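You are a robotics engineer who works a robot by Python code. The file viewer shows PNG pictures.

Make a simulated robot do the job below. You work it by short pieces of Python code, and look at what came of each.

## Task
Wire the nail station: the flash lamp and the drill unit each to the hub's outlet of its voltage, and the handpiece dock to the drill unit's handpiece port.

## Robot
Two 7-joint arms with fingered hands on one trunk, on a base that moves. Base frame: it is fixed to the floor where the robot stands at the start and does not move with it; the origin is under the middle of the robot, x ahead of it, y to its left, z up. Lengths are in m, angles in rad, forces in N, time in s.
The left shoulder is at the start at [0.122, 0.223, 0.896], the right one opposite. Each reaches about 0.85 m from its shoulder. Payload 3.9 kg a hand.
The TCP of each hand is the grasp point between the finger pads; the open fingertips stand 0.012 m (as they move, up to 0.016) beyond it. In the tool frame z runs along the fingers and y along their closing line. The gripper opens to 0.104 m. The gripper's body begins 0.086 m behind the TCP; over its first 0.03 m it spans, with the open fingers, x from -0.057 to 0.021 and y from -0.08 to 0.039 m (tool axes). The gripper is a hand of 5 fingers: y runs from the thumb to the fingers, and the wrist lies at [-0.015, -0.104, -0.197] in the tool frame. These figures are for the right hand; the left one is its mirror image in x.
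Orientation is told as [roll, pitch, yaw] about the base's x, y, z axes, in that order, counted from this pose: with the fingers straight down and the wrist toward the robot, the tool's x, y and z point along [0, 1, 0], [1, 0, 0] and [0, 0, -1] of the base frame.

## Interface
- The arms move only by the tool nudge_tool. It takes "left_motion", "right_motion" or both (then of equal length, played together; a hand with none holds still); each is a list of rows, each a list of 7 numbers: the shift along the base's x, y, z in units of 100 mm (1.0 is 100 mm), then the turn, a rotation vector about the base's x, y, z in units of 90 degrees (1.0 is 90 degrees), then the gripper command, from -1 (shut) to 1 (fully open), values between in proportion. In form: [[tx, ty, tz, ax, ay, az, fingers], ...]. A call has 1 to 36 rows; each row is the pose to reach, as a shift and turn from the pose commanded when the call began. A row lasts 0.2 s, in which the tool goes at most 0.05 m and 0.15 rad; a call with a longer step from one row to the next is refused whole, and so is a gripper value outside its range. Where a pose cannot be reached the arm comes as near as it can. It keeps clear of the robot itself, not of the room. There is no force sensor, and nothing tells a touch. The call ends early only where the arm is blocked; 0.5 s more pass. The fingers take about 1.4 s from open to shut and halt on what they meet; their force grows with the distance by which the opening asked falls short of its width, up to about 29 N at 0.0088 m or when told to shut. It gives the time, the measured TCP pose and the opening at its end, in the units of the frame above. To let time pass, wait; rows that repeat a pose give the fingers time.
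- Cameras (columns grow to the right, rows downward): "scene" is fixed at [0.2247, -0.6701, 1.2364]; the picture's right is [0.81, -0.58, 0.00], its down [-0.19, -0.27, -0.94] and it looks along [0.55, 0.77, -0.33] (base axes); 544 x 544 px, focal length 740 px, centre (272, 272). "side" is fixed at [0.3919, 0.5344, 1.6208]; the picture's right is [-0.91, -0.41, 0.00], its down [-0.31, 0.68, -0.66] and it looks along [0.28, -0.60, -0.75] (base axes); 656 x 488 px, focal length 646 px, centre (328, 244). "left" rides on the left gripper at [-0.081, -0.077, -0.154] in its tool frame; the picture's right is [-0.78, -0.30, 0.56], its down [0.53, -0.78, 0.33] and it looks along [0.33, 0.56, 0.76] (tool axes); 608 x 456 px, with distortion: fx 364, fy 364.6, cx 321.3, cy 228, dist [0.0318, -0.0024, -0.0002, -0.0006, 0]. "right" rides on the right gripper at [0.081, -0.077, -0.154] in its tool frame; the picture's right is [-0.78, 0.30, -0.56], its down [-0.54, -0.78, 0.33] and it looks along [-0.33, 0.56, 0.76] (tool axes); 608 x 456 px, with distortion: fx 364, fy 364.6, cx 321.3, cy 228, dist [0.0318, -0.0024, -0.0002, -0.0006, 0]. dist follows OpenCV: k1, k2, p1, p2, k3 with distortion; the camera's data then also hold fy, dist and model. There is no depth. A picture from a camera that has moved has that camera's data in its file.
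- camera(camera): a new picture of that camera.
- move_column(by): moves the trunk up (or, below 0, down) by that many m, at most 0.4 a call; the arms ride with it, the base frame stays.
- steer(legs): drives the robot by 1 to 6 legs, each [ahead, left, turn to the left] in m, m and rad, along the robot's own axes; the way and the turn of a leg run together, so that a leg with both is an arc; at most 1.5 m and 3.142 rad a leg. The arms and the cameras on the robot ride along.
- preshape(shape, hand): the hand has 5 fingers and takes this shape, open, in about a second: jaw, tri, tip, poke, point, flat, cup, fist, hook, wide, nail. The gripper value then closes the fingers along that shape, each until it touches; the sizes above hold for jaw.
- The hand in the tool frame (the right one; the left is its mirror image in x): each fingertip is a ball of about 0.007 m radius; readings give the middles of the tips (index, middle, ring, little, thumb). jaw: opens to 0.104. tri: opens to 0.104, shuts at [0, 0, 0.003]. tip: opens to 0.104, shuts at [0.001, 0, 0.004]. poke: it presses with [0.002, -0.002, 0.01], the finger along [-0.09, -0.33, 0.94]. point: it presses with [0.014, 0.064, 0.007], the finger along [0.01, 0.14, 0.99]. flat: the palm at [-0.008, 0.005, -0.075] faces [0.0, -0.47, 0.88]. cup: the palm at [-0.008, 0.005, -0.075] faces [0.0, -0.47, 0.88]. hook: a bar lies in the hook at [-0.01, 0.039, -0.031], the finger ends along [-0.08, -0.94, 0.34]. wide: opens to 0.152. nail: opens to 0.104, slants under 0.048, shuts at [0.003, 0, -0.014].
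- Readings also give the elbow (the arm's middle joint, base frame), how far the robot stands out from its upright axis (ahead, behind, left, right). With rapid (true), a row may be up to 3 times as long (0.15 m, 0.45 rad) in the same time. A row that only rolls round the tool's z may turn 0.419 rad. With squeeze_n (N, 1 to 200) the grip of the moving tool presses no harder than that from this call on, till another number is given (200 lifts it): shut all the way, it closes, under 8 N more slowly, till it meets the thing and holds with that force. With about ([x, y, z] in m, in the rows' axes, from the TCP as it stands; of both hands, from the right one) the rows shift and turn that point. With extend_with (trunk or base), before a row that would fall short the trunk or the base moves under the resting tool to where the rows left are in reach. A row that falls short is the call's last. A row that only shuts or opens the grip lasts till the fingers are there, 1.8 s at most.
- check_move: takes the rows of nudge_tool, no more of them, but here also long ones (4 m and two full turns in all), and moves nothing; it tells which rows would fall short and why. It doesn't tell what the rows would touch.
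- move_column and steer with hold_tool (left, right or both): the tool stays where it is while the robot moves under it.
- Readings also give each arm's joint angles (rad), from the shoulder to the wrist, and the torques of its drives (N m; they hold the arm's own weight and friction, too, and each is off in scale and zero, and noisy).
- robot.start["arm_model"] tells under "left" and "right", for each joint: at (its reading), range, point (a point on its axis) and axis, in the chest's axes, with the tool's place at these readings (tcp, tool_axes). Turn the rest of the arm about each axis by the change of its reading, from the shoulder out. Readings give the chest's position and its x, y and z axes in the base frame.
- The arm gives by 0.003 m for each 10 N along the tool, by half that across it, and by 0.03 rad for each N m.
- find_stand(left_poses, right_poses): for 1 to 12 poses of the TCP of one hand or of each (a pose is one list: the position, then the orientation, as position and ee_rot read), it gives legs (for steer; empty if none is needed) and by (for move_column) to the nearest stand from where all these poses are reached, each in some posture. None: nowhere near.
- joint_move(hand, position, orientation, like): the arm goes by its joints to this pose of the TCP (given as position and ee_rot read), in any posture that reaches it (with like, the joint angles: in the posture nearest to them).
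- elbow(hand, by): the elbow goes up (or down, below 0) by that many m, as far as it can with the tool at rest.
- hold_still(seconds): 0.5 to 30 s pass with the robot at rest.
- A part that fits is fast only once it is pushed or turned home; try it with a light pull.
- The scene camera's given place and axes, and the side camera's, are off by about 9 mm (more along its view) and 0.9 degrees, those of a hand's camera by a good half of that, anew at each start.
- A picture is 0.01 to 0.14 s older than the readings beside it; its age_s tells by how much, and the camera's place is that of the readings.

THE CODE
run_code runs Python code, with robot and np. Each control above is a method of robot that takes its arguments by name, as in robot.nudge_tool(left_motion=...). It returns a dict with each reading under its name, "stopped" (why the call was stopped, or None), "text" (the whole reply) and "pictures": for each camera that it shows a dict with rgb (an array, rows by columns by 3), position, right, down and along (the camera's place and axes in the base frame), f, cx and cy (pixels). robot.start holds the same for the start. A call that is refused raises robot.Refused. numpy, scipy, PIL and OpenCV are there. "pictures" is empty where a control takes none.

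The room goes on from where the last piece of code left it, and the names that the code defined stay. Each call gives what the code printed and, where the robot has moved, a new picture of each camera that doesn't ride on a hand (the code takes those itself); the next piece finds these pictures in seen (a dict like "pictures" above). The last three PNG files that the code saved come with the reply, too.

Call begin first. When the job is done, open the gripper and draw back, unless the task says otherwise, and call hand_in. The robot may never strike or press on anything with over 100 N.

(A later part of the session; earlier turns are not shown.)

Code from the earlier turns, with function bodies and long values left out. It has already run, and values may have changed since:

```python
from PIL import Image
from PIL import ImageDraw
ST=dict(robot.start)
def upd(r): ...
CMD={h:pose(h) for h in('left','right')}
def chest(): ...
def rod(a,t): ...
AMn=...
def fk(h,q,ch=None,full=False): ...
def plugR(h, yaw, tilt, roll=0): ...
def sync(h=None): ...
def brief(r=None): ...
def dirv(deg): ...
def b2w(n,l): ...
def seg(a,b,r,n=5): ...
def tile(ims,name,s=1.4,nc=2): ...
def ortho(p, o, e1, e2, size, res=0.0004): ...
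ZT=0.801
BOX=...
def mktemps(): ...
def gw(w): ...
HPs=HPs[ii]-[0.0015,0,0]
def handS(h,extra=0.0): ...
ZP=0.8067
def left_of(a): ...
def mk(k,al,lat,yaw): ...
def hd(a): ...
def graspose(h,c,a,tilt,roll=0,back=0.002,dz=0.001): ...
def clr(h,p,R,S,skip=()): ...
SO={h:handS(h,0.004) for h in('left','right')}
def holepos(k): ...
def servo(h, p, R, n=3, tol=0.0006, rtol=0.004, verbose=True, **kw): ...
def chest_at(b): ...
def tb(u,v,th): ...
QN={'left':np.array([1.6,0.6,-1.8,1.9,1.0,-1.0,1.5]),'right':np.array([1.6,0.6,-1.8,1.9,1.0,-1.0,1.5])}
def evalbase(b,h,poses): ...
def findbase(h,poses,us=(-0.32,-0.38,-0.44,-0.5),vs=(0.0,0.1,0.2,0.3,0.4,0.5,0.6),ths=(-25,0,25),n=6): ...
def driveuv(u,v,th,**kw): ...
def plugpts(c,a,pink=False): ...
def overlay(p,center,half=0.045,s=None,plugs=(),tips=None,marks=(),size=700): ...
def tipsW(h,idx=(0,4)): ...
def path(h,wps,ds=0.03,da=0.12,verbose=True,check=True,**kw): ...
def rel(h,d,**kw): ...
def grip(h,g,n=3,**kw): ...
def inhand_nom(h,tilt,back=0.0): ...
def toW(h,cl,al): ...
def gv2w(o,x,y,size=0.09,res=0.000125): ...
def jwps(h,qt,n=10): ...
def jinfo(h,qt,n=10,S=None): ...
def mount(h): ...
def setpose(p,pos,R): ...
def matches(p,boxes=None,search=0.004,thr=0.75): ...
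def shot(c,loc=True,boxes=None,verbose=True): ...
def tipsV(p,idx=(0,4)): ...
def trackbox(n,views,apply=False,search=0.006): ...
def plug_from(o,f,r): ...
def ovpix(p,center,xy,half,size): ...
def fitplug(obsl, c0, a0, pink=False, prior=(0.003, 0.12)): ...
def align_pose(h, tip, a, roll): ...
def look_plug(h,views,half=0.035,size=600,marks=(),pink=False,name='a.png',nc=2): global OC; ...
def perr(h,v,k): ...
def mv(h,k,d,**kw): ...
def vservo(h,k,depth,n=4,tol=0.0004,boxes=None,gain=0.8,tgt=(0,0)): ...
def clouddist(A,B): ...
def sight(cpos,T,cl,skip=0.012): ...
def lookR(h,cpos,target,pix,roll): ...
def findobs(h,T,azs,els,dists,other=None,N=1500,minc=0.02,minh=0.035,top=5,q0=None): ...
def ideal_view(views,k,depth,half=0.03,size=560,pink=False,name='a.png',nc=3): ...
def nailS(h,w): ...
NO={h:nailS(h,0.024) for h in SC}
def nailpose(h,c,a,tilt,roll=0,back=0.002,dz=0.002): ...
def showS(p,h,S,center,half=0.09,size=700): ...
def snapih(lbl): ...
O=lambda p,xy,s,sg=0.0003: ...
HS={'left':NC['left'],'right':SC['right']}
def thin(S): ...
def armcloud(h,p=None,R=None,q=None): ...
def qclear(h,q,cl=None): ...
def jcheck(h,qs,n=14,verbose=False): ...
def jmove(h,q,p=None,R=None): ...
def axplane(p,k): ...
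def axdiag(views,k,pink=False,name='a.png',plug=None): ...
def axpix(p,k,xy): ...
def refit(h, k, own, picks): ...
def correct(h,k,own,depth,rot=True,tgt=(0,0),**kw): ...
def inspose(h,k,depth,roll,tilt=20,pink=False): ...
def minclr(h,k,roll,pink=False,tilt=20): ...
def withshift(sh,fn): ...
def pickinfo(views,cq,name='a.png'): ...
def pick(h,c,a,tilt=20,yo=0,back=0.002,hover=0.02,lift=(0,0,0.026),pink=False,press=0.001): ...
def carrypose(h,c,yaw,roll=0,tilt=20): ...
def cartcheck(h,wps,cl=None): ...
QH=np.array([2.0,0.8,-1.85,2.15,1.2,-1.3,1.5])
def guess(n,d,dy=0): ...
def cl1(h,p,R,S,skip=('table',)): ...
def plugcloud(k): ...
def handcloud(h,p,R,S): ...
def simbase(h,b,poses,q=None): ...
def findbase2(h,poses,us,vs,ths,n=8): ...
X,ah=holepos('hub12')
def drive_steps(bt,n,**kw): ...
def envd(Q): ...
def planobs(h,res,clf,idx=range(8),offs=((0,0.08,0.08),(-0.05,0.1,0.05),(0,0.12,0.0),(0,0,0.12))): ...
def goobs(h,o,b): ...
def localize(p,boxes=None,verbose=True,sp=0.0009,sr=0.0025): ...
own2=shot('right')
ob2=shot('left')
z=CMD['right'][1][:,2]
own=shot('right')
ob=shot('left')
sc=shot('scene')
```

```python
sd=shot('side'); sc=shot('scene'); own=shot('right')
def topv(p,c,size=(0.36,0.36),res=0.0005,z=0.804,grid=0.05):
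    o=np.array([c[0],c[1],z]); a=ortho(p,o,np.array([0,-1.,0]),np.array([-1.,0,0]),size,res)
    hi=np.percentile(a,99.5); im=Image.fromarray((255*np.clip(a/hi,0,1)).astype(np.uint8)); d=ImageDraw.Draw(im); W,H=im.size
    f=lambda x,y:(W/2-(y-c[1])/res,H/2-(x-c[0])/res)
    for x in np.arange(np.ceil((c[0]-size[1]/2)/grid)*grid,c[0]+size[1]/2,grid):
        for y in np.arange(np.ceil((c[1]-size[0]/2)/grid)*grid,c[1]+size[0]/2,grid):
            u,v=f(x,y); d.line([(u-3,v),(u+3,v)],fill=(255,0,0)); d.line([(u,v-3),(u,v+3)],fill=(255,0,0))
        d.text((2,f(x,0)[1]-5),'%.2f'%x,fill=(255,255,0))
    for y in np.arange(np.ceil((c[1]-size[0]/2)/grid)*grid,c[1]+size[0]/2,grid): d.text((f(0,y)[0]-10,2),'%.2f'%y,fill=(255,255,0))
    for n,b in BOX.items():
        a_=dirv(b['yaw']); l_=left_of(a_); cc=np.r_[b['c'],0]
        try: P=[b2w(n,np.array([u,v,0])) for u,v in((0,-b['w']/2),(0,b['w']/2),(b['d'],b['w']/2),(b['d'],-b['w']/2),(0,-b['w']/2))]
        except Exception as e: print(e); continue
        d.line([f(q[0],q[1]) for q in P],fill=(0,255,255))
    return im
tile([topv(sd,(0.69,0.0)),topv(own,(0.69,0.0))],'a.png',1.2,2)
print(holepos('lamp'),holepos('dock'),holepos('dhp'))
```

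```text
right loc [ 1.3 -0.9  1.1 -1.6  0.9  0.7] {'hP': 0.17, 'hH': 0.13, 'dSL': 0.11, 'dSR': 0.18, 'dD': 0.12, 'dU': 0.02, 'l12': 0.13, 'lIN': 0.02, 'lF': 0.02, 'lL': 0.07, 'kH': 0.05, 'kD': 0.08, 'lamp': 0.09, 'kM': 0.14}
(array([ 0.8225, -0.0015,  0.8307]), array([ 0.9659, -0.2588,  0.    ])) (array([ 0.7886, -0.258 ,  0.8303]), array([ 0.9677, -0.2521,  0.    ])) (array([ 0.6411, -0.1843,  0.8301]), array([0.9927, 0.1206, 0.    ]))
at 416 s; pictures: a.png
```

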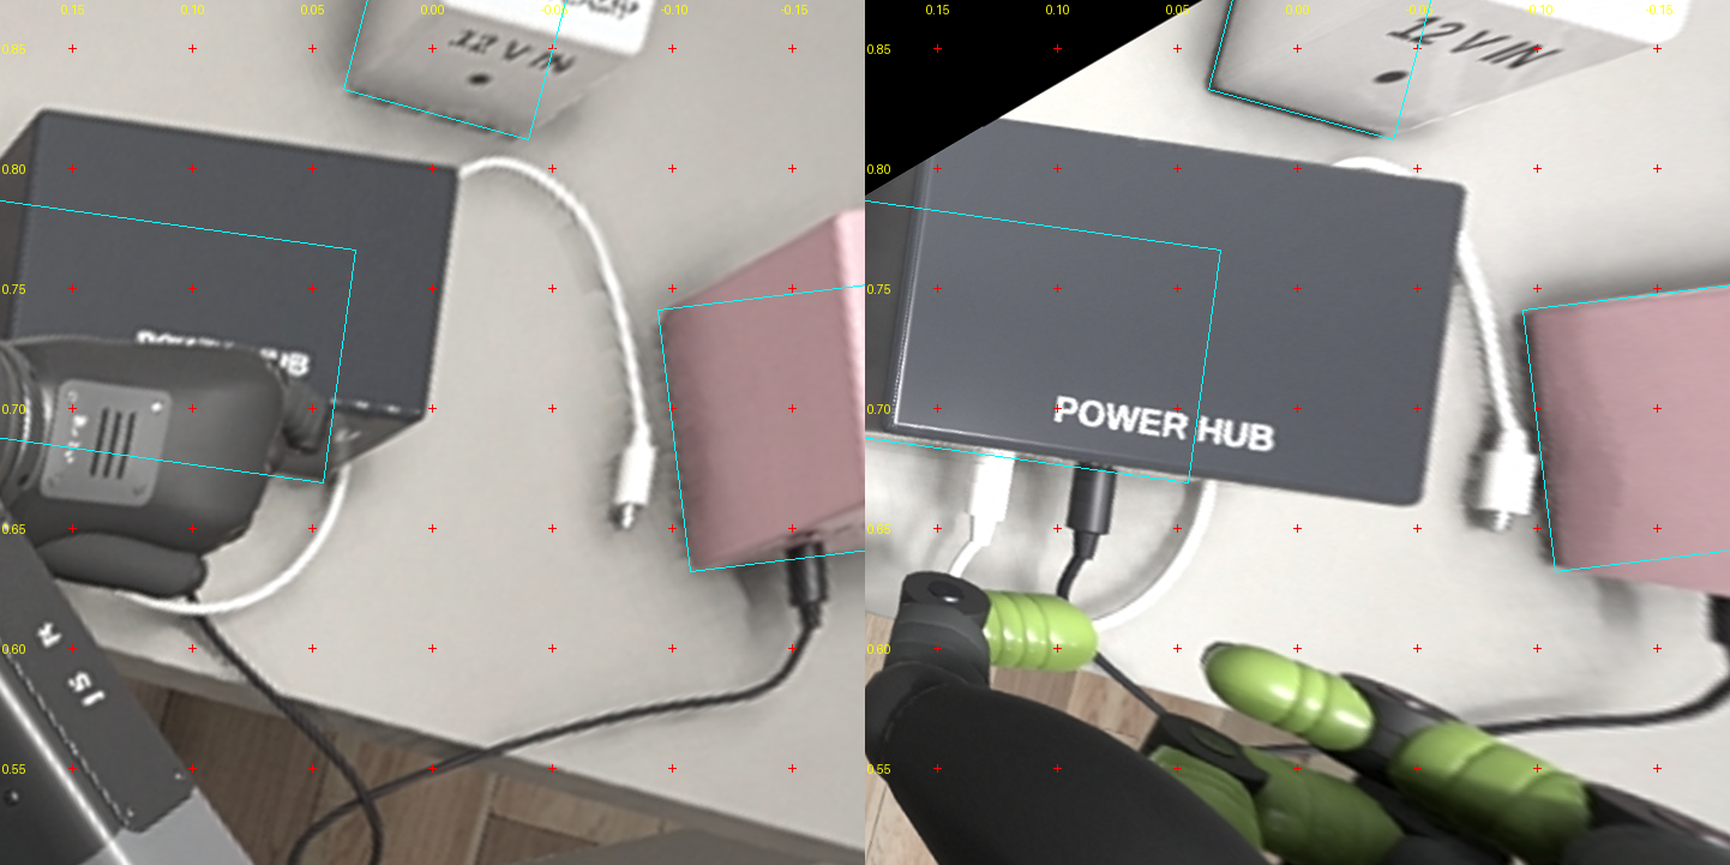

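```python
for h in ('left','right'):
    for tilt in (20,30):
        print(h,tilt,[(r,minclr(h,'lamp',r,tilt=tilt)) for r in (-20,-10,0,10,15,20,25,30)])
cw2=np.array([0.672,-0.083,ZP]); aw2=dirv(173)
for h in ('left','right'):
    for roll in (-40,-30,-20,-10,0,10,20,30,40):
        p,R=graspose(h,cw2,aw2,4,roll); print(h,roll,'tip',clr(h,p,R,SO[h]),'| z',np.round(R[:,2],2))
```

```text
left 20 [(-20, 'hub -24 lamparm 6'), (-10, 'hub -20 table 20'), (0, 'hub -17 table 24'), (10, 'hub -15 table 18'), (15, 'hub -12 drill 8'), (20, 'hub -11 drill -4'), (25, 'drill -15 hub -10'), (30, 'drill -26 hub -9')]
left 30 [(-20, 'hub -28 table 12'), (-10, 'hub -24 table 19'), (0, 'hub -20 table 23'), (10, 'hub -17 drill 10'), (15, 'hub -15 drill -2'), (20, 'drill -15 hub -14'), (25, 'drill -27 hub -13'), (30, 'drill -39 hub -12')]
right 20 [(-20, 'hub -9 table 11'), (-10, 'hub -4 table 18'), (0, 'hub 1 table 24'), (10, 'hub 6 table 20'), (15, 'hub 9 lamparm 13'), (20, 'lamparm 6 hub 11'), (25, 'lamparm 3 table 10'), (30, 'lamparm 5 table 7')]
right 30 [(-20, 'hub -10 table 10'), (-10, 'hub -6 table 17'), (0, 'hub -2 table 23'), (10, 'hub 3 table 19'), (15, 'hub 4 table 16'), (20, 'hub 5 table 12'), (25, 'hub 6 table 9'), (30, 'table 6 hub 7')]
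left -40 tip drill -47 table -12 | z [ 0.01  0.64 -0.76]
left -30 tip drill -46 table -10 | z [-0.01  0.5  -0.86]
left -20 tip drill -43 table -7 | z [-0.03  0.35 -0.94]
left -10 tip drill -34 table -5 | z [-0.05  0.18 -0.98]
left 0 tip drill -25 table -2 | z [-0.07  0.01 -1.  ]
left 10 tip drill -19 table -6 | z [-0.09 -0.16 -0.98]
left 20 tip drill -12 table -9 | z [-0.11 -0.33 -0.94]
left 30 tip table -12 hub -6 | z [-0.13 -0.49 -0.86]
left 40 tip hub -35 table -14 | z [-0.15 -0.63 -0.76]
right -40 tip drill -49 table -14 | z [ 0.01  0.64 -0.76]
right -30 tip drill -46 table -12 | z [-0.01  0.5  -0.86]
right -20 tip drill -41 table -9 | z [-0.03  0.35 -0.94]
right -10 tip drill -37 table -6 | z [-0.05  0.18 -0.98]
right 0 tip drill -30 table -2 | z [-0.07  0.01 -1.  ]
right 10 tip drill -20 table -5 | z [-0.09 -0.16 -0.98]
right 20 tip drill -12 table -7 | z [-0.11 -0.33 -0.94]
right 30 tip table -10 drill -7 | z [-0.13 -0.49 -0.86]
right 40 tip table -12 drill -4 | z [-0.15 -0.63 -0.76]
at 416 s; pictures: none, as the robot has not moved
```

```python
print(AMn['left']['rng'].T, AMn['right']['rng'].T, sep='\n')
for y in (-0.02,-0.03,-0.04):
  for x in (0.65,0.67):
    print(x,y,[(hdg,clr('left',*nailpose('left',np.array([x,y,ZP]),dirv(hdg),20),NO['left'],('table',))) for hdg in (150,165,180,195)])
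for x in (0.64,0.66,0.68,0.70):
    print(x,[(hdg,clr('left',*nailpose('left',np.array([x,-0.03,ZP]),dirv(hdg),20),NO['left'],('table',)),clr('right',*nailpose('right',np.array([x,-0.03,ZP]),dirv(hdg),20),NO['right'],('table',))) for hdg in (-30,-10,10)])
```

```text
[[-1.1519 -0.4014 -2.5656  0.0349 -2.8623 -2.0071 -3.002 ]
 [ 2.9671  2.5656  2.5656  2.5133  2.8623  2.0071  3.002 ]]
[[-1.1519 -0.4014 -2.5656  0.0349 -2.8623 -2.0071 -3.002 ]
 [ 2.9671  2.5656  2.5656  2.5133  2.8623  2.0071  3.002 ]]
0.65 -0.02 [(150, 'hub 12 drill 18'), (165, 'hub 6 drill 27'), (180, 'hub 3 drill 25'), (195, 'hub 0 drill 27')]
0.67 -0.02 [(150, 'lamparm 9 hub 10'), (165, 'hub 3 drill 25'), (180, 'hub -0 drill 23'), (195, 'hub -1 drill 24')]
0.65 -0.03 [(150, 'drill 8 hub 22'), (165, 'hub 16 drill 17'), (180, 'hub 12 drill 15'), (195, 'hub 4 drill 17')]
0.67 -0.03 [(150, 'lamparm 4 drill 6'), (165, 'hub 13 drill 15'), (180, 'hub 10 drill 13'), (195, 'hub 3 drill 14')]
0.65 -0.04 [(150, 'drill -2 lamparm 20'), (165, 'drill 7 hub 26'), (180, 'drill 5 hub 18'), (195, 'drill 7 hub 10')]
0.67 -0.04 [(150, 'drill -4 lamparm 0'), (165, 'drill 5 hub 23'), (180, 'drill 3 hub 16'), (195, 'drill 4 hub 8')]
0.64 [(-30, 'hub 22 drill 33', 'hub 16 drill 33'), (-10, 'drill 20 hub 27', 'drill 20 hub 27'), (10, 'drill 12 hub 41', 'drill 16 hub 40')]
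0.66 [(-30, 'hub 18 drill 28', 'hub 11 drill 27'), (-10, 'drill 16 hub 17', 'hub 14 drill 18'), (10, 'drill 3 hub 26', 'drill 14 hub 27')]
0.68 [(-30, 'hub 16 drill 25', 'hub 8 drill 25'), (-10, 'drill 13 hub 14', 'hub 9 drill 16'), (10, 'drill -2 hub 18', 'drill 12 hub 17')]
0.7 [(-30, 'hub 13 drill 23', 'hub 2 drill 23'), (-10, 'drill 7 hub 11', 'hub 6 drill 13'), (10, 'drill -4 hub 15', 'drill 9 hub 13')]
at 416 s; pictures: none, as the robot has not moved
```

```python
def npz(h,x,y,z,hdg,roll=0,tilt=20): return nailpose(h,np.array([x,y,z]),dirv(hdg),tilt,roll)
seqL=[npz('left',0.66,-0.05,0.9,270),npz('left',0.66,-0.03,0.86,200),npz('left',0.66,-0.03,ZP,160),npz('left',0.58,-0.06,0.85,200),npz('left',0.52,-0.10,0.86,270),npz('left',0.58,-0.06,0.85,340),npz('left',0.66,-0.03,ZP,365)]
res=findbase('left',seqL,us=(-0.34,-0.40,-0.46),vs=(-0.15,-0.05,0.05,0.15,0.25),ths=(-25,0,25,45),n=10)
for q in res[0][2]: print(np.round(q,2))
print(QN, ST['robot x, y, heading'], chest())
```

```text
0.14 (-0.34, -0.05, 0) [ 0.73  0.71 -1.22  1.59  0.42 -1.85  2.85]
0.04 (-0.34, 0.15, -25) [ 0.08 -0.14  0.01  1.75 -0.9  -1.96  2.18]
0.03 (-0.34, -0.05, -25) [-0.12  1.01 -0.4   1.91  0.38 -1.89  2.96]
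0.03 (-0.46, 0.05, -25) [ 0.63  0.83 -1.    1.45  0.54 -1.88  2.97]
-0.0 (-0.34, -0.05, 25) [ 1.41  0.68 -1.88  1.57  0.98 -0.51  1.2 ]
-0.0 (-0.4, 0.15, -25) [ 1.54  1.26 -2.32  1.89  2.03 -0.18 -0.37]
-0.0 (-0.4, 0.15, 25) [ 1.35  0.19 -1.82  1.43  0.74 -0.77  1.6 ]
-0.01 (-0.46, 0.05, 45) None
-0.01 (-0.34, 0.25, -25) [ 1.14  0.92 -1.8   1.41  2.29 -0.82 -1.13]
-0.01 (-0.34, 0.05, 0) [ 1.3   0.86 -2.22  2.33  0.01 -1.24  2.4 ]
[ 1.38  1.31 -1.93  1.95  0.59 -0.55  1.6 ]
[ 1.25  1.03 -1.78  1.17  2.46 -0.98 -1.17]
[ 1.15  0.57 -1.8   0.46  2.38 -1.55 -1.84]
[ 1.23  1.18 -1.85  1.57  2.34 -0.73 -1.02]
[ 0.76  1.31 -1.6   2.3   0.01 -0.88  1.99]
[ 0.69  0.9  -1.35  2.09  0.29 -1.87  2.74]
[ 0.73  0.71 -1.22  1.59  0.42 -1.85  2.85]
{'left': array([ 1.6,  0.6, -1.8,  1.9,  1. , -1. ,  1.5]), 'right': array([ 1.6,  0.6, -1.8,  1.9,  1. , -1. ,  1.5])} [0.2338, 0.5477, -0.633] (array([0.2161, 0.5656, 1.2422]), array([[ 0.8035,  0.5953,  0.0067],
       [-0.5953,  0.8035, -0.0032],
       [-0.0073, -0.0014,  1.    ]]))
at 416 s; pictures: none, as the robot has not moved
```

```python
r1=findbase('left',seqL[:5],us=(-0.36,-0.42),vs=(-0.05,0.05,0.15,0.25),ths=(-15,0,15),n=6)
r2=findbase('left',seqL[4:],us=(-0.36,-0.42),vs=(-0.25,-0.15,-0.05,0.05),ths=(-15,0,15),n=6)
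print(ST['stands out'],ST['left_elbow'],ST['right_elbow'])
for h in ('left','right'):
    print(h,'QN',fk(h,QN[h])[0],'QH',fk(h,QH)[0], np.round(fk(h,QH)[1][:,2],2))
```

```text
0.24 (-0.42, 0.05, -15) [ 0.78  1.18 -1.57  2.28  0.06 -1.16  2.16]
0.24 (-0.42, 0.15, -15) [ 1.38  0.71 -2.2   2.19  0.22 -1.34  2.59]
0.13 (-0.36, 0.05, 0) [ 1.4   0.81 -2.3   2.28  0.05 -1.18  2.46]
0.1 (-0.36, 0.05, -15) [ 0.71  1.19 -1.66  2.41 -0.11 -1.29  2.26]
0.1 (-0.36, 0.15, 0) [ 1.34  0.46 -2.18  2.18  0.22 -1.38  2.53]
0.06 (-0.36, 0.25, 0) [ 1.26  0.17 -2.04  1.99  0.35 -1.48  2.5 ]
0.52 (-0.42, -0.15, 15) [ 1.07  0.31 -1.46  0.78  0.53 -1.4   2.48]
0.45 (-0.36, -0.25, 15) [ 1.04  0.6  -1.48  1.    0.56 -1.32  2.46]
0.41 (-0.42, -0.25, 0) [ 1.13  0.83 -1.71  1.    0.79 -1.23  2.59]
0.39 (-0.42, -0.25, 15) [ 1.11  0.32 -1.47  0.47  0.61 -1.15  2.27]
0.37 (-0.36, -0.15, 15) [ 1.03  0.52 -1.51  1.18  0.53 -1.53  2.63]
0.35 (-0.42, -0.05, 15) [ 1.05  0.17 -1.47  0.85  0.5  -1.56  2.61]
[0.595, 0.329, 0.492, 0.28] [0.6689, 0.7452, 1.0905] [0.3436, 0.2052, 1.0756]
left QN [0.6377 0.3023 0.9837] QH [0.6748 0.4033 1.1049] [-0.04 -0.03 -1.  ]
right QN [0.5901 0.2379 0.9839] QH [0.5044 0.1731 1.1053] [ 0.02  0.04 -1.  ]
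at 416 s; pictures: none, as the robot has not moved
```

```python
HS['right']=NO['right']
print(cartcheck('left',[(CMD['left'][0]+[0,0.01,0.14],None,None)]))
print(cartcheck('right',[(CMD['right'][0]+[-0.05,-0.02,0.08],None,None)]))
rel('right',[-0.05,-0.02,0.08])
rel('left',[0,0.01,0.14])
for h in ('right','left'): print(h,jcheck(h,[np.array(ST[h+'_joint angles']),np.array(QH)]))
```

```text
((0.02656659312562577, 'other'), np.float64(0.0), array([ 1.2 ,  0.93, -1.79,  1.74, -1.26, -0.6 ,  2.22]))
((0.059941948109887594, 'hub'), np.float64(0.0), array([ 1.52,  0.19, -1.88,  1.61,  0.71, -1.98,  2.6 ]))
right at [0.6004 0.1549 0.9927] err mm [-1.8  1.4  2.6] rot [-0.002 -0.     0.003] w 0.0177 q [ 1.48  0.2  -1.83  1.63  0.66 -2.01  2.56]
left at [0.7866 0.3357 0.9866] err mm [-1.3  1.1  0.3] rot [ 0.001 -0.001  0.004] w 0.0129 q [ 1.19  0.94 -1.78  1.75 -1.24 -0.6   2.2 ]
right (0.10478305351581901, 'other')
left (0.018453938586275684, 'other')
at 419 s; pictures: scene, side
```

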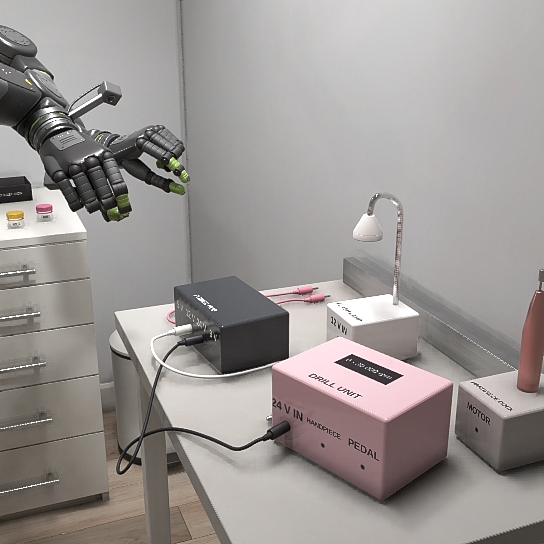

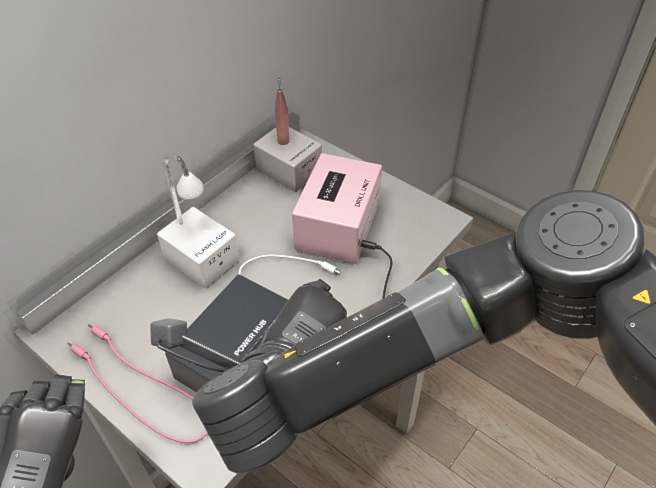

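```python
jmove('right',QH)
c=jcheck('left',[np.array(ST['left_joint angles']),np.array(QH)],verbose=True); print(c)
if c[0]>0.04: jmove('left',QH)
brief(); print(ST['stands out'],ST['left_elbow'],ST['right_elbow'])
```

```text
jmove None [-0.0001  0.0002 -0.001 ] [ 1.94  0.8  -1.78  2.16  1.18 -1.35  1.49]
0.0 [0.79 0.33 0.99] (0.06626508792806154, 'leftfurn')
0.07 [0.8  0.33 1.02] (0.07054354516707526, 'leftfurn')
0.14 [0.81 0.32 1.04] (0.07462487897589135, 'leftfurn')
0.21 [0.82 0.32 1.06] (0.08045070780974578, 'leftfurn')
0.29 [0.82 0.32 1.08] (0.09222005789350213, 'leftfurn')
0.36 [0.83 0.32 1.09] (0.1043649646285893, 'leftfurn')
0.43 [0.82 0.32 1.1 ] (0.11684495116903543, 'leftfurn')
0.5 [0.82 0.32 1.11] (0.12935563470333772, 'leftfurn')
0.57 [0.81 0.33 1.11] (0.13311215894603137, 'other')
0.64 [0.8  0.34 1.11] (0.11937248968797834, 'other')
0.71 [0.78 0.34 1.11] (0.10672178415209604, 'other')
0.79 [0.76 0.35 1.11] (0.09494400853613763, 'other')
0.86 [0.73 0.37 1.11] (0.084140520303492, 'other')
0.93 [0.7  0.38 1.11] (0.07484490222180941, 'other')
1.0 [0.67 0.4  1.11] (0.06808456689719448, 'other')
(0.06626508792806154, 'leftfurn')
jmove None [-0.0003 -0.0012 -0.0004] [ 1.95  0.81 -1.78  2.15  1.19 -1.35  1.48]
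t 424.8 stopped None
  left [0.6741 0.4013 1.1066] [-0.047  0.013 -0.575] w 0.0129 q [ 1.953  0.81  -1.78   2.154  1.194 -1.346  1.485]
  right [0.5033 0.174  1.1036] [ 0.042  0.015 -0.701] w 0.0177 q [ 1.946  0.805 -1.78   2.155  1.189 -1.353  1.491]
[0.498, 0.33, 0.516, 0.514] [0.6917, 0.7647, 1.3266] [0.1635, 0.0493, 1.3244]
at 425 s; pictures: scene, side
```

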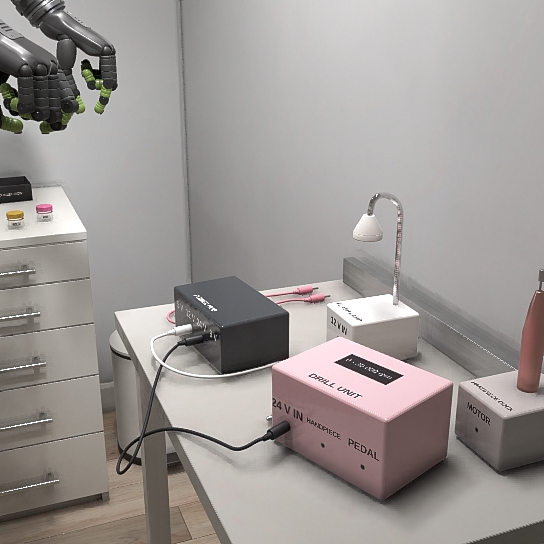

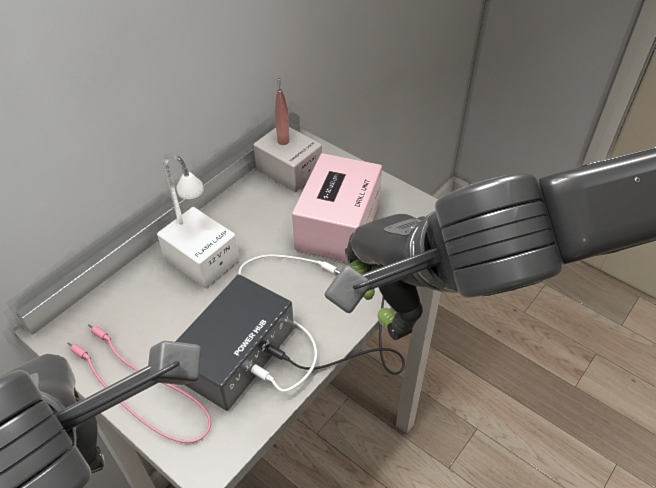

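```python
driveuv(-0.42,0.10,-12)
r=upd(robot.preshape(shape='point',hand='left')); sync(); print(r['text'])
vl=shot('left'); vr=shot('right')
tile([vl,vr],'b.png',1.5,2)
```

```text
base [0.1049, -0.0888, -0.459] stopped None stands [0.498, 0.33, 0.515, 0.515]
t: 430.9
left_position: [0.5645, -0.1557, 1.1078]
left_ee_rot: [-0.049, 0.01, -0.395]
left_grip_width: 0.0964
left_shape: point
left_fingertips: [[-0.0143, 0.0642, -0.0011], [0.0102, -0.0084, -0.0523], [0.0252, -0.0106, -0.057], [0.0381, -0.0109, -0.0598], [-0.0189, 0.0329, -0.0262]]
left_joint angles: [1.951, 0.81, -1.78, 2.154, 1.19, -1.346, 1.485]
left_joint torques: [13.58, -1.0, 5.97, -0.9, -0.77, 0.16, -0.01]
left_elbow: [0.5177, 0.2046, 1.3251]
right_position: [0.4366, -0.4106, 1.1041]
right_ee_rot: [0.043, 0.017, -0.523]
right_grip_width: 0.0177
right_shape: nail
right_fingertips: [[0.0038, 0.0155, -0.0136], [-0.0084, -0.0033, -0.0481], [-0.0255, -0.0069, -0.0556], [-0.0361, -0.0076, -0.0623], [0.0024, -0.0169, -0.0151]]
right_joint angles: [1.946, 0.805, -1.78, 2.155, 1.189, -1.353, 1.492]
right_joint torques: [13.5, -2.13, 7.07, -1.22, -0.72, 0.15, -0.16]
right_elbow: [0.1224, -0.5936, 1.3257]
trunk travel left (down, up): [-0.356, 0.036]
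robot x, y, heading: [0.1049, -0.0888, -0.459]
stands out: [0.513, 0.33, 0.516, 0.514]
chest position: [0.0825, -0.0781, 1.2411]
chest axes: [[0.8966, -0.4429, -0.0068], [0.4429, 0.8966, 0.0], [0.0061, -0.003, 1.0]]
left loc [0.1 1.3 0.5 0.6 0.6 0.9] {'hH': 0.06, 'dV': 0.02, 'dH': 0.1, 'dP': 0.07, 'dSR': 0.01, 'dD': 0.08, 'dU': 0.05, 'kH': 0.05, 'kD': 0.01, 'dhp': 0.09, 'dped': 0.06}
right loc [-0.1  0.  -0.2  0.2 -0.3 -0.3] {'kM': 0.23, 'kD': 0.04, 'dock': 0.16}
at 431 s; pictures: scene, side, b.png
```

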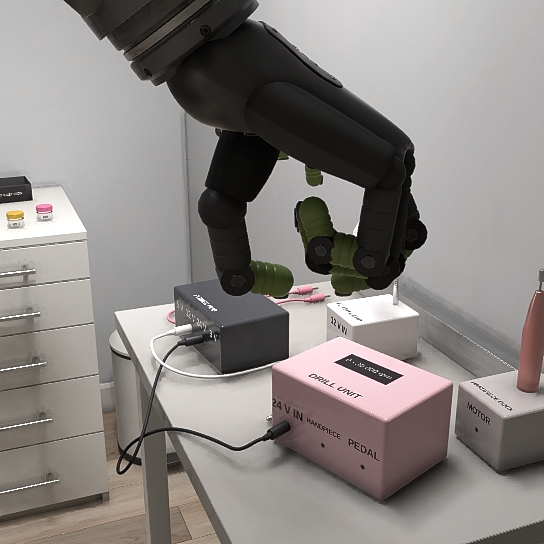

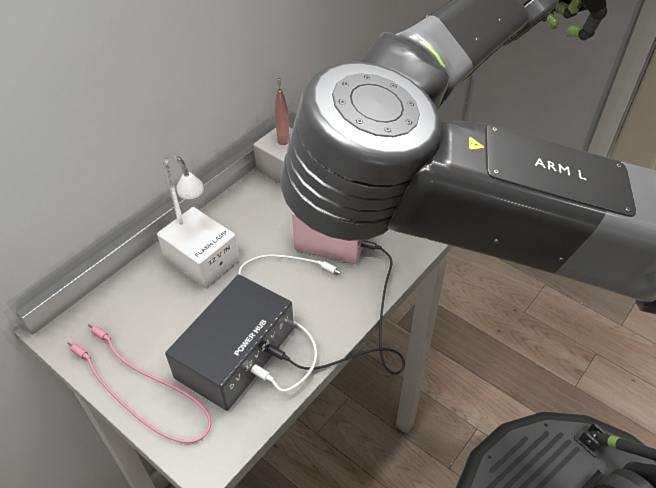

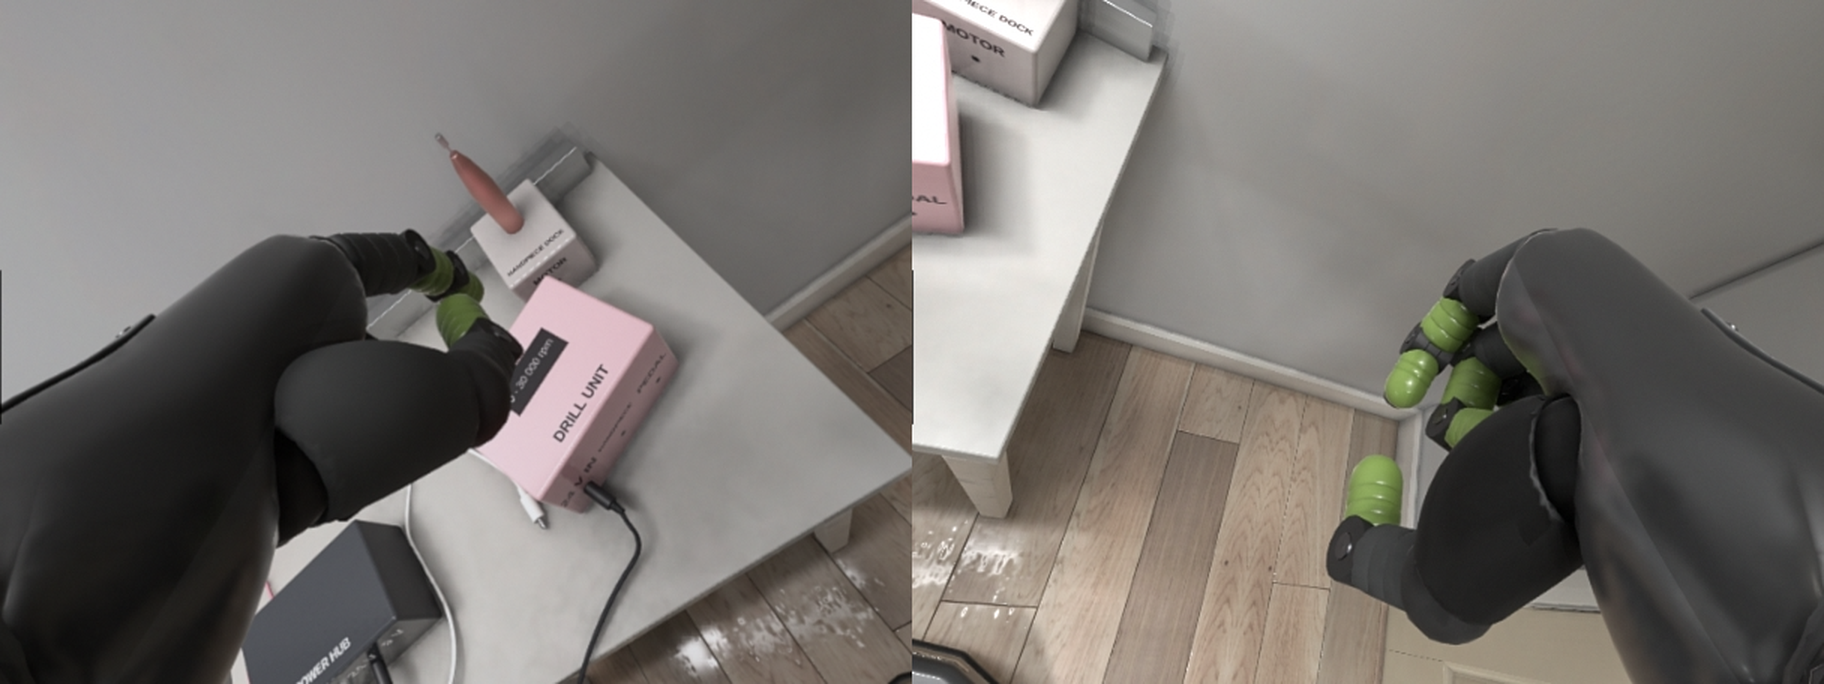

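```python
def pointS(h):
    keep=(HPs[:,2]<-0.078)|((HPs[:,0]<-0.008)&(HPs[:,2]<-0.018)&(HPs[:,1]>-0.02))
    s=[tuple(q)+(0.0015,) for q in HPs[keep]]
    s+=seg((0.0143,0.0642,-0.0011),(0.014,0.061,-0.022),0.0073,5)+seg((0.014,0.061,-0.022),(0.014,0.052,-0.048),0.0088,6)+seg((0.014,0.052,-0.048),(0.012,0.028,-0.08),0.0098,8)
    s+=seg((0.0189,0.0329,-0.0262),(0.017,0.008,-0.024),0.0085,5)+seg((0.017,0.008,-0.024),(0.012,-0.015,-0.05),0.0115,6)+seg((0.012,-0.015,-0.05),(0.005,-0.03,-0.09),0.015,6)
    s+=seg((-0.015,-0.082,-0.168),(-0.015,-0.104,-0.197),0.048,2)+[(0.086,-0.086,-0.167,0.022)]+seg((0.02,-0.09,-0.175),(0.07,-0.09,-0.175),0.014,3)
    s=np.array(s)
    if h=='left': s[:,0]*=-1
    return s
PS={h:pointS(h) for h in ('left','right')}; HS['left']=PS['left']
def pointpose(h,tip,yaw,lean,pitch=0):
    R=plugR(h,yaw-90 if h=='left' else yaw+90,0)  # wrist toward the robot at yaw 0
    R=rod(dirv(yaw),np.radians(-lean))@rod(left_of(dirv(yaw)),np.radians(pitch))@R
    return np.array(tip)-R@np.array([-0.0143 if h=='left' else 0.0143,0.0642,-0.0011]),R
sd=shot('side')
cq=np.array([0.672,-0.083,ZP]); pickinfo([vl,sd],cq)
for yaw in (0,-15,-30):
    for lean in (10,20):
        p,R=pointpose('left',[0.664,-0.0945,ZT+0.009],yaw,lean); p2,_=pointpose('left',[0.664,-0.04,ZT+0.009],yaw,lean)
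        print(yaw,lean,np.round(R[:,2],2),clr('left',p,R,PS['left'],('table',)),'|',clr('left',p2,R,PS['left'],('table',)), np.round(((p+PS['left'][:,:3]@R.T)[:-30,2]-ZT).min(),3))
```

```text
0 10 [ 0.   -0.17 -0.98] drill 2 hub 75 | hub 41 drill 56 0.009
0 20 [ 0.   -0.34 -0.94] drill 2 hub 67 | hub 36 drill 56 0.009
-15 10 [-0.04 -0.17 -0.98] drill 2 hub 54 | hub 21 drill 56 0.009
-15 20 [-0.09 -0.33 -0.94] drill 2 hub 44 | hub 16 drill 56 0.009
-30 10 [-0.09 -0.15 -0.98] drill 2 hub 41 | hub 1 drill 56 0.009
-30 20 [-0.17 -0.3  -0.94] drill 2 hub 27 | hub -6 drill 56 0.009
at 431 s; pictures: a.png
```

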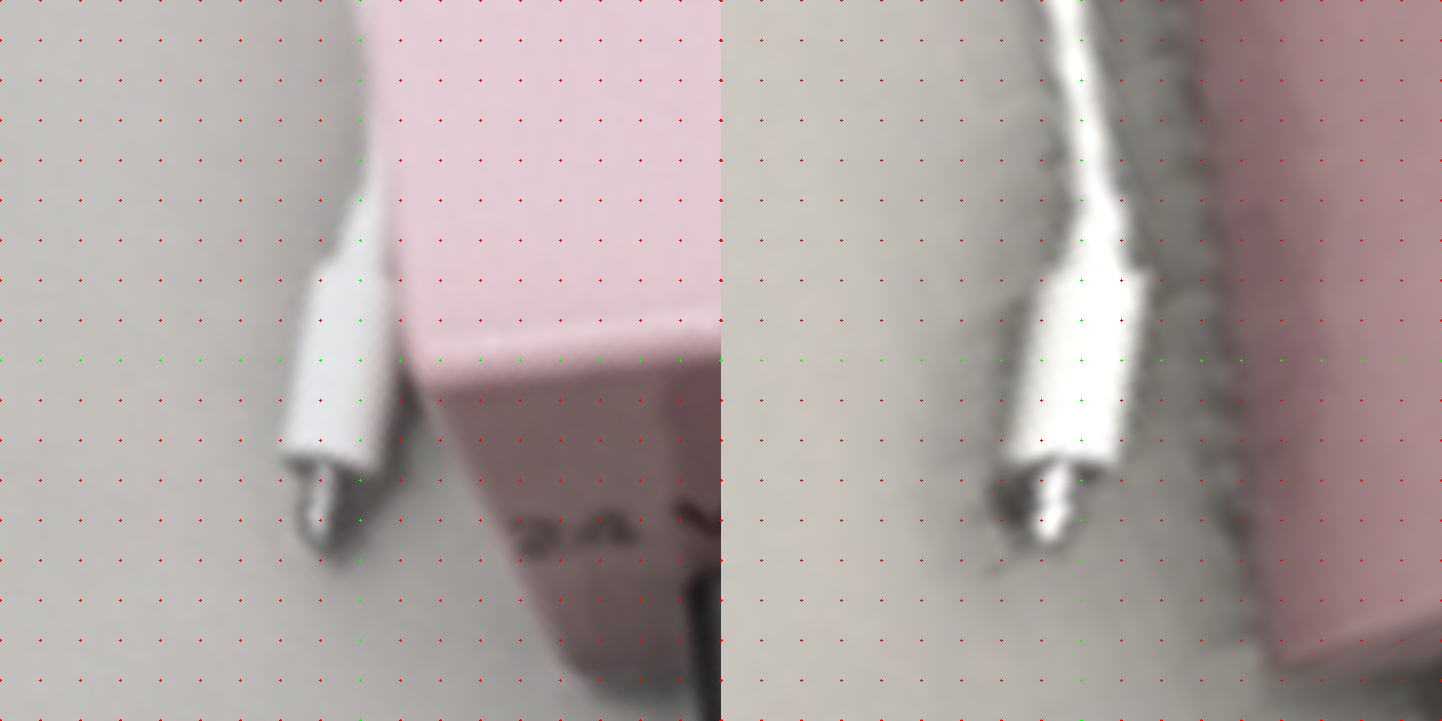

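```python
tipT=np.array([0.664,-0.0935,ZT+0.0085])
p,R=pointpose('left',tipT,0,15)
up15=-R[:,2]
wps=[(p+0.14*up15,R,None),(p+0.03*up15,R,None)]
print(cartcheck('left',wps))
path('left',wps[:1]); path('left',wps[1:],ds=0.02); upd(robot.hold_still(seconds=0.5))
vl=shot('left'); sd=shot('side'); off=vl['tool'][0]-CMD['left'][0]; print(off*1000, tipsW('left'), tipsV(vl))
tv=vl['tool'][0]+vl['tool'][1]@np.array(ST['left_fingertips'][0])
tile([overlay(vl,tv,tips=[tv,tipT],half=0.05),overlay(sd,tv,tips=[tv,tipT],half=0.05)],'a.png',1)
```

```text
((0.007293918111304771, 'drill'), np.float64(0.0), array([ 1.31,  0.96, -2.03,  2.  ,  0.29, -1.03,  2.18]))
left at [ 0.6002 -0.043   0.9373] err mm [ 0.4  0.7 -2.7] rot [ 0.002 -0.002 -0.004] w 0.0 q [ 1.52  1.18 -1.95  2.23  0.54 -1.11  1.94]
left at [ 0.6005 -0.071   0.8333] err mm [ 0.7  1.2 -0.4] rot [ 0.004 -0.002 -0.004] w 0.0 q [ 1.31  0.97 -2.02  2.01  0.29 -1.04  2.17]
left loc [-1.2  1.4  0.2  0.6  0.5  0.3] {'dV': 0.06, 'dH': 0.14, 'dSL': 0.38, 'dD': 0.15, 'l12': 0.1, 'lIN': 0.05, 'lF': 0.06, 'lL': 0.05, 'dhp': 0.05, 'dped': 0.04, 'lamp': 0.07}
[ 0.5798  3.3526 -1.0827] [[ 0.6622 -0.0849  0.8369]
 [ 0.6305 -0.0815  0.8641]] [[ 0.6621 -0.0828  0.8363]
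 [ 0.6304 -0.0794  0.8635]]
at 436 s; pictures: scene, side, a.png
```

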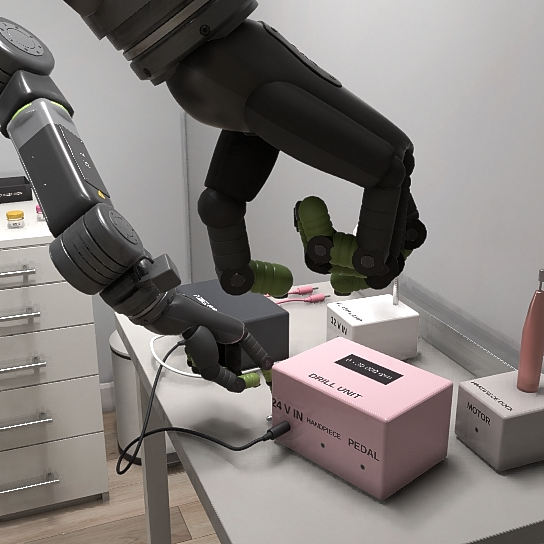

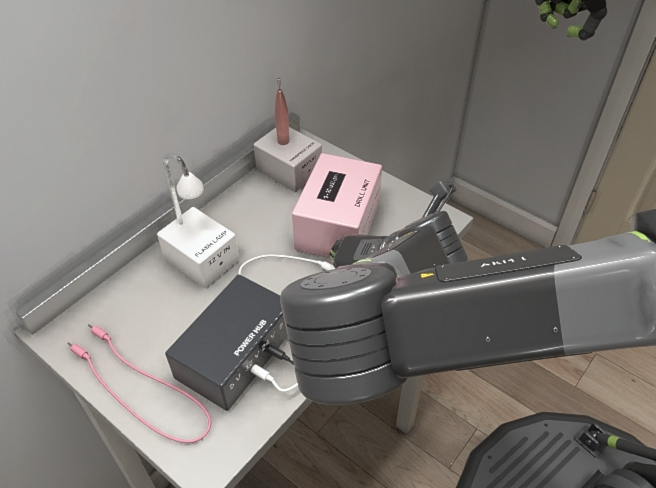

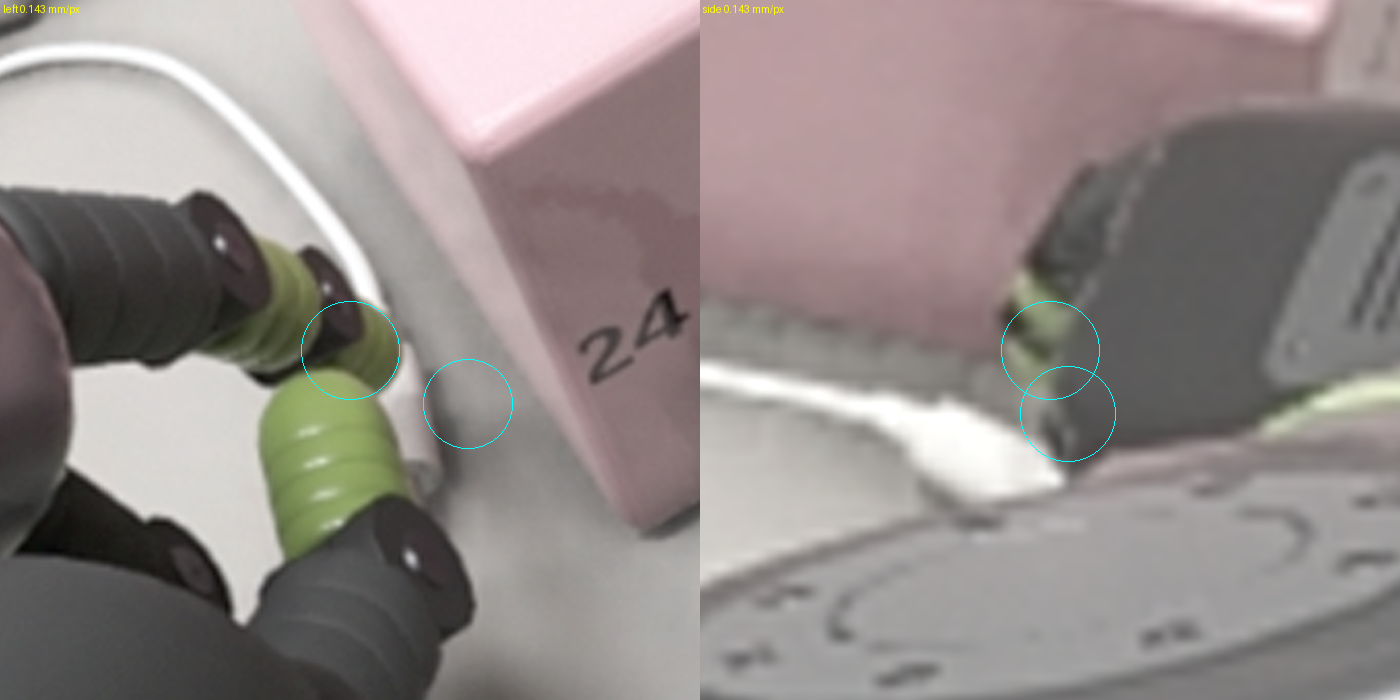

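```python
d=tipT-tv
rel('left',[d[0],d[1]+0.001,-0.012],ds=0.005,verbose=False)
rel('left',[0,-0.001,d[2]+0.012+0.0005],ds=0.004); upd(robot.hold_still(seconds=0.5))
vl=shot('left'); sd=shot('side'); print(tipsW('left'), tipsV(vl))
tv=vl['tool'][0]+vl['tool'][1]@np.array(ST['left_fingertips'][0])
tile([overlay(vl,tv,tips=[tv],half=0.05),overlay(sd,tv,tips=[tv],half=0.05)],'a.png',1)
```

```text
left at [ 0.6025 -0.0824  0.8045] err mm [ 0.8  0.5 -2.9] rot [ 0.004 -0.    -0.004] w 0.0 q [ 1.25  0.9  -2.03  1.93  0.24 -1.02  2.22]
left loc [-2.1  1.8 -0.3  0.8  0.3  0.5] {'dV': 0.04, 'dH': 0.09, 'l12': 0.14, 'lIN': 0.09, 'lF': 0.01, 'lL': 0.05, 'dhp': 0.01, 'dped': 0.05, 'lamp': 0.03}
[[ 0.6641 -0.0965  0.8083]
 [ 0.6324 -0.0931  0.8355]] [[ 0.6637 -0.094   0.8094]
 [ 0.6319 -0.0906  0.8366]]
at 438 s; pictures: scene, side, a.png
```

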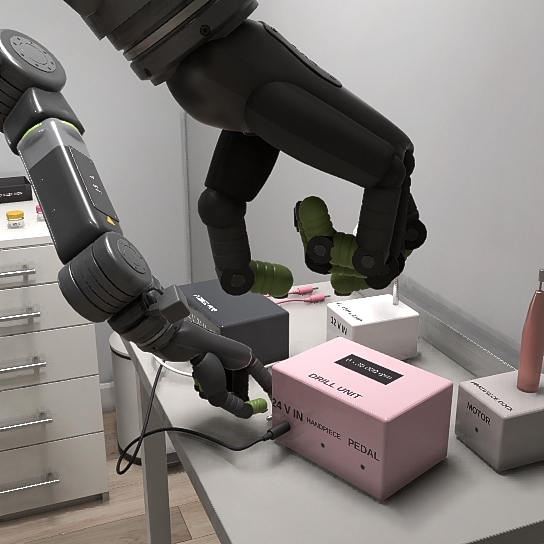

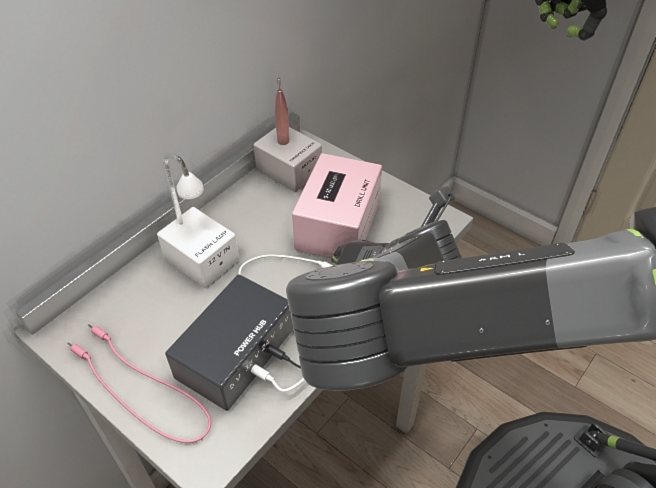

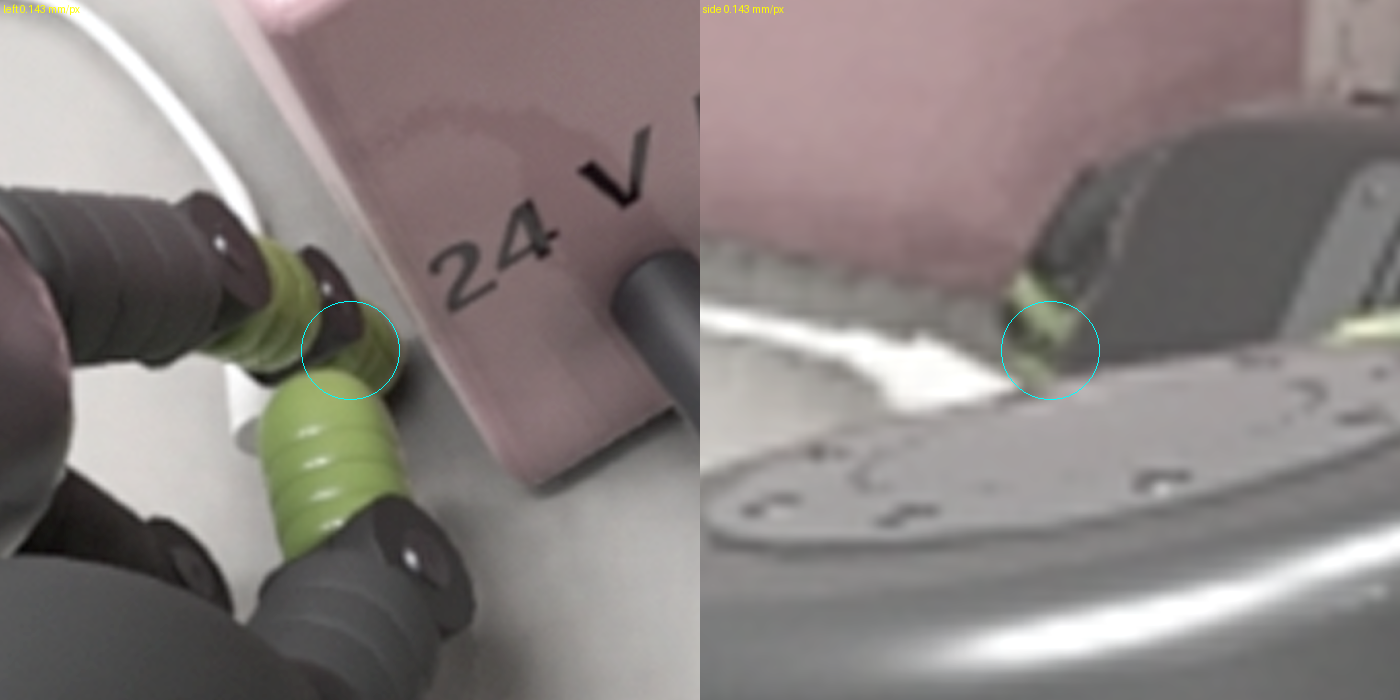

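```python
rel('left',[0.008,0.015,0],ds=0.005,verbose=False)
rel('left',[0.0,0.04,0],ds=0.006); upd(robot.hold_still(seconds=0.5))
vl=shot('left'); sd=shot('side'); print(tipsV(vl))
tile([topv(vl,(0.70,-0.02),(0.25,0.25),0.00035),topv(sd,(0.70,-0.02),(0.25,0.25),0.00035)],'a.png',1)
```

```text
left at [ 0.6101 -0.0273  0.8054] err mm [ 0.4  0.6 -2. ] rot [ 0.004 -0.002 -0.004] w 0.0 q [ 1.24  1.05 -2.05  1.95  0.18 -0.91  2.19]
left loc [-1.   0.6 -0.1  0.5 -1.8 -0.2] {'dV': 0.02, 'l12': 0.07, 'lIN': 0.14, 'lamp': 0.04}
[[ 0.6722 -0.0395  0.8093]
 [ 0.6404 -0.0362  0.8365]]
at 442 s; pictures: scene, side, a.png
```

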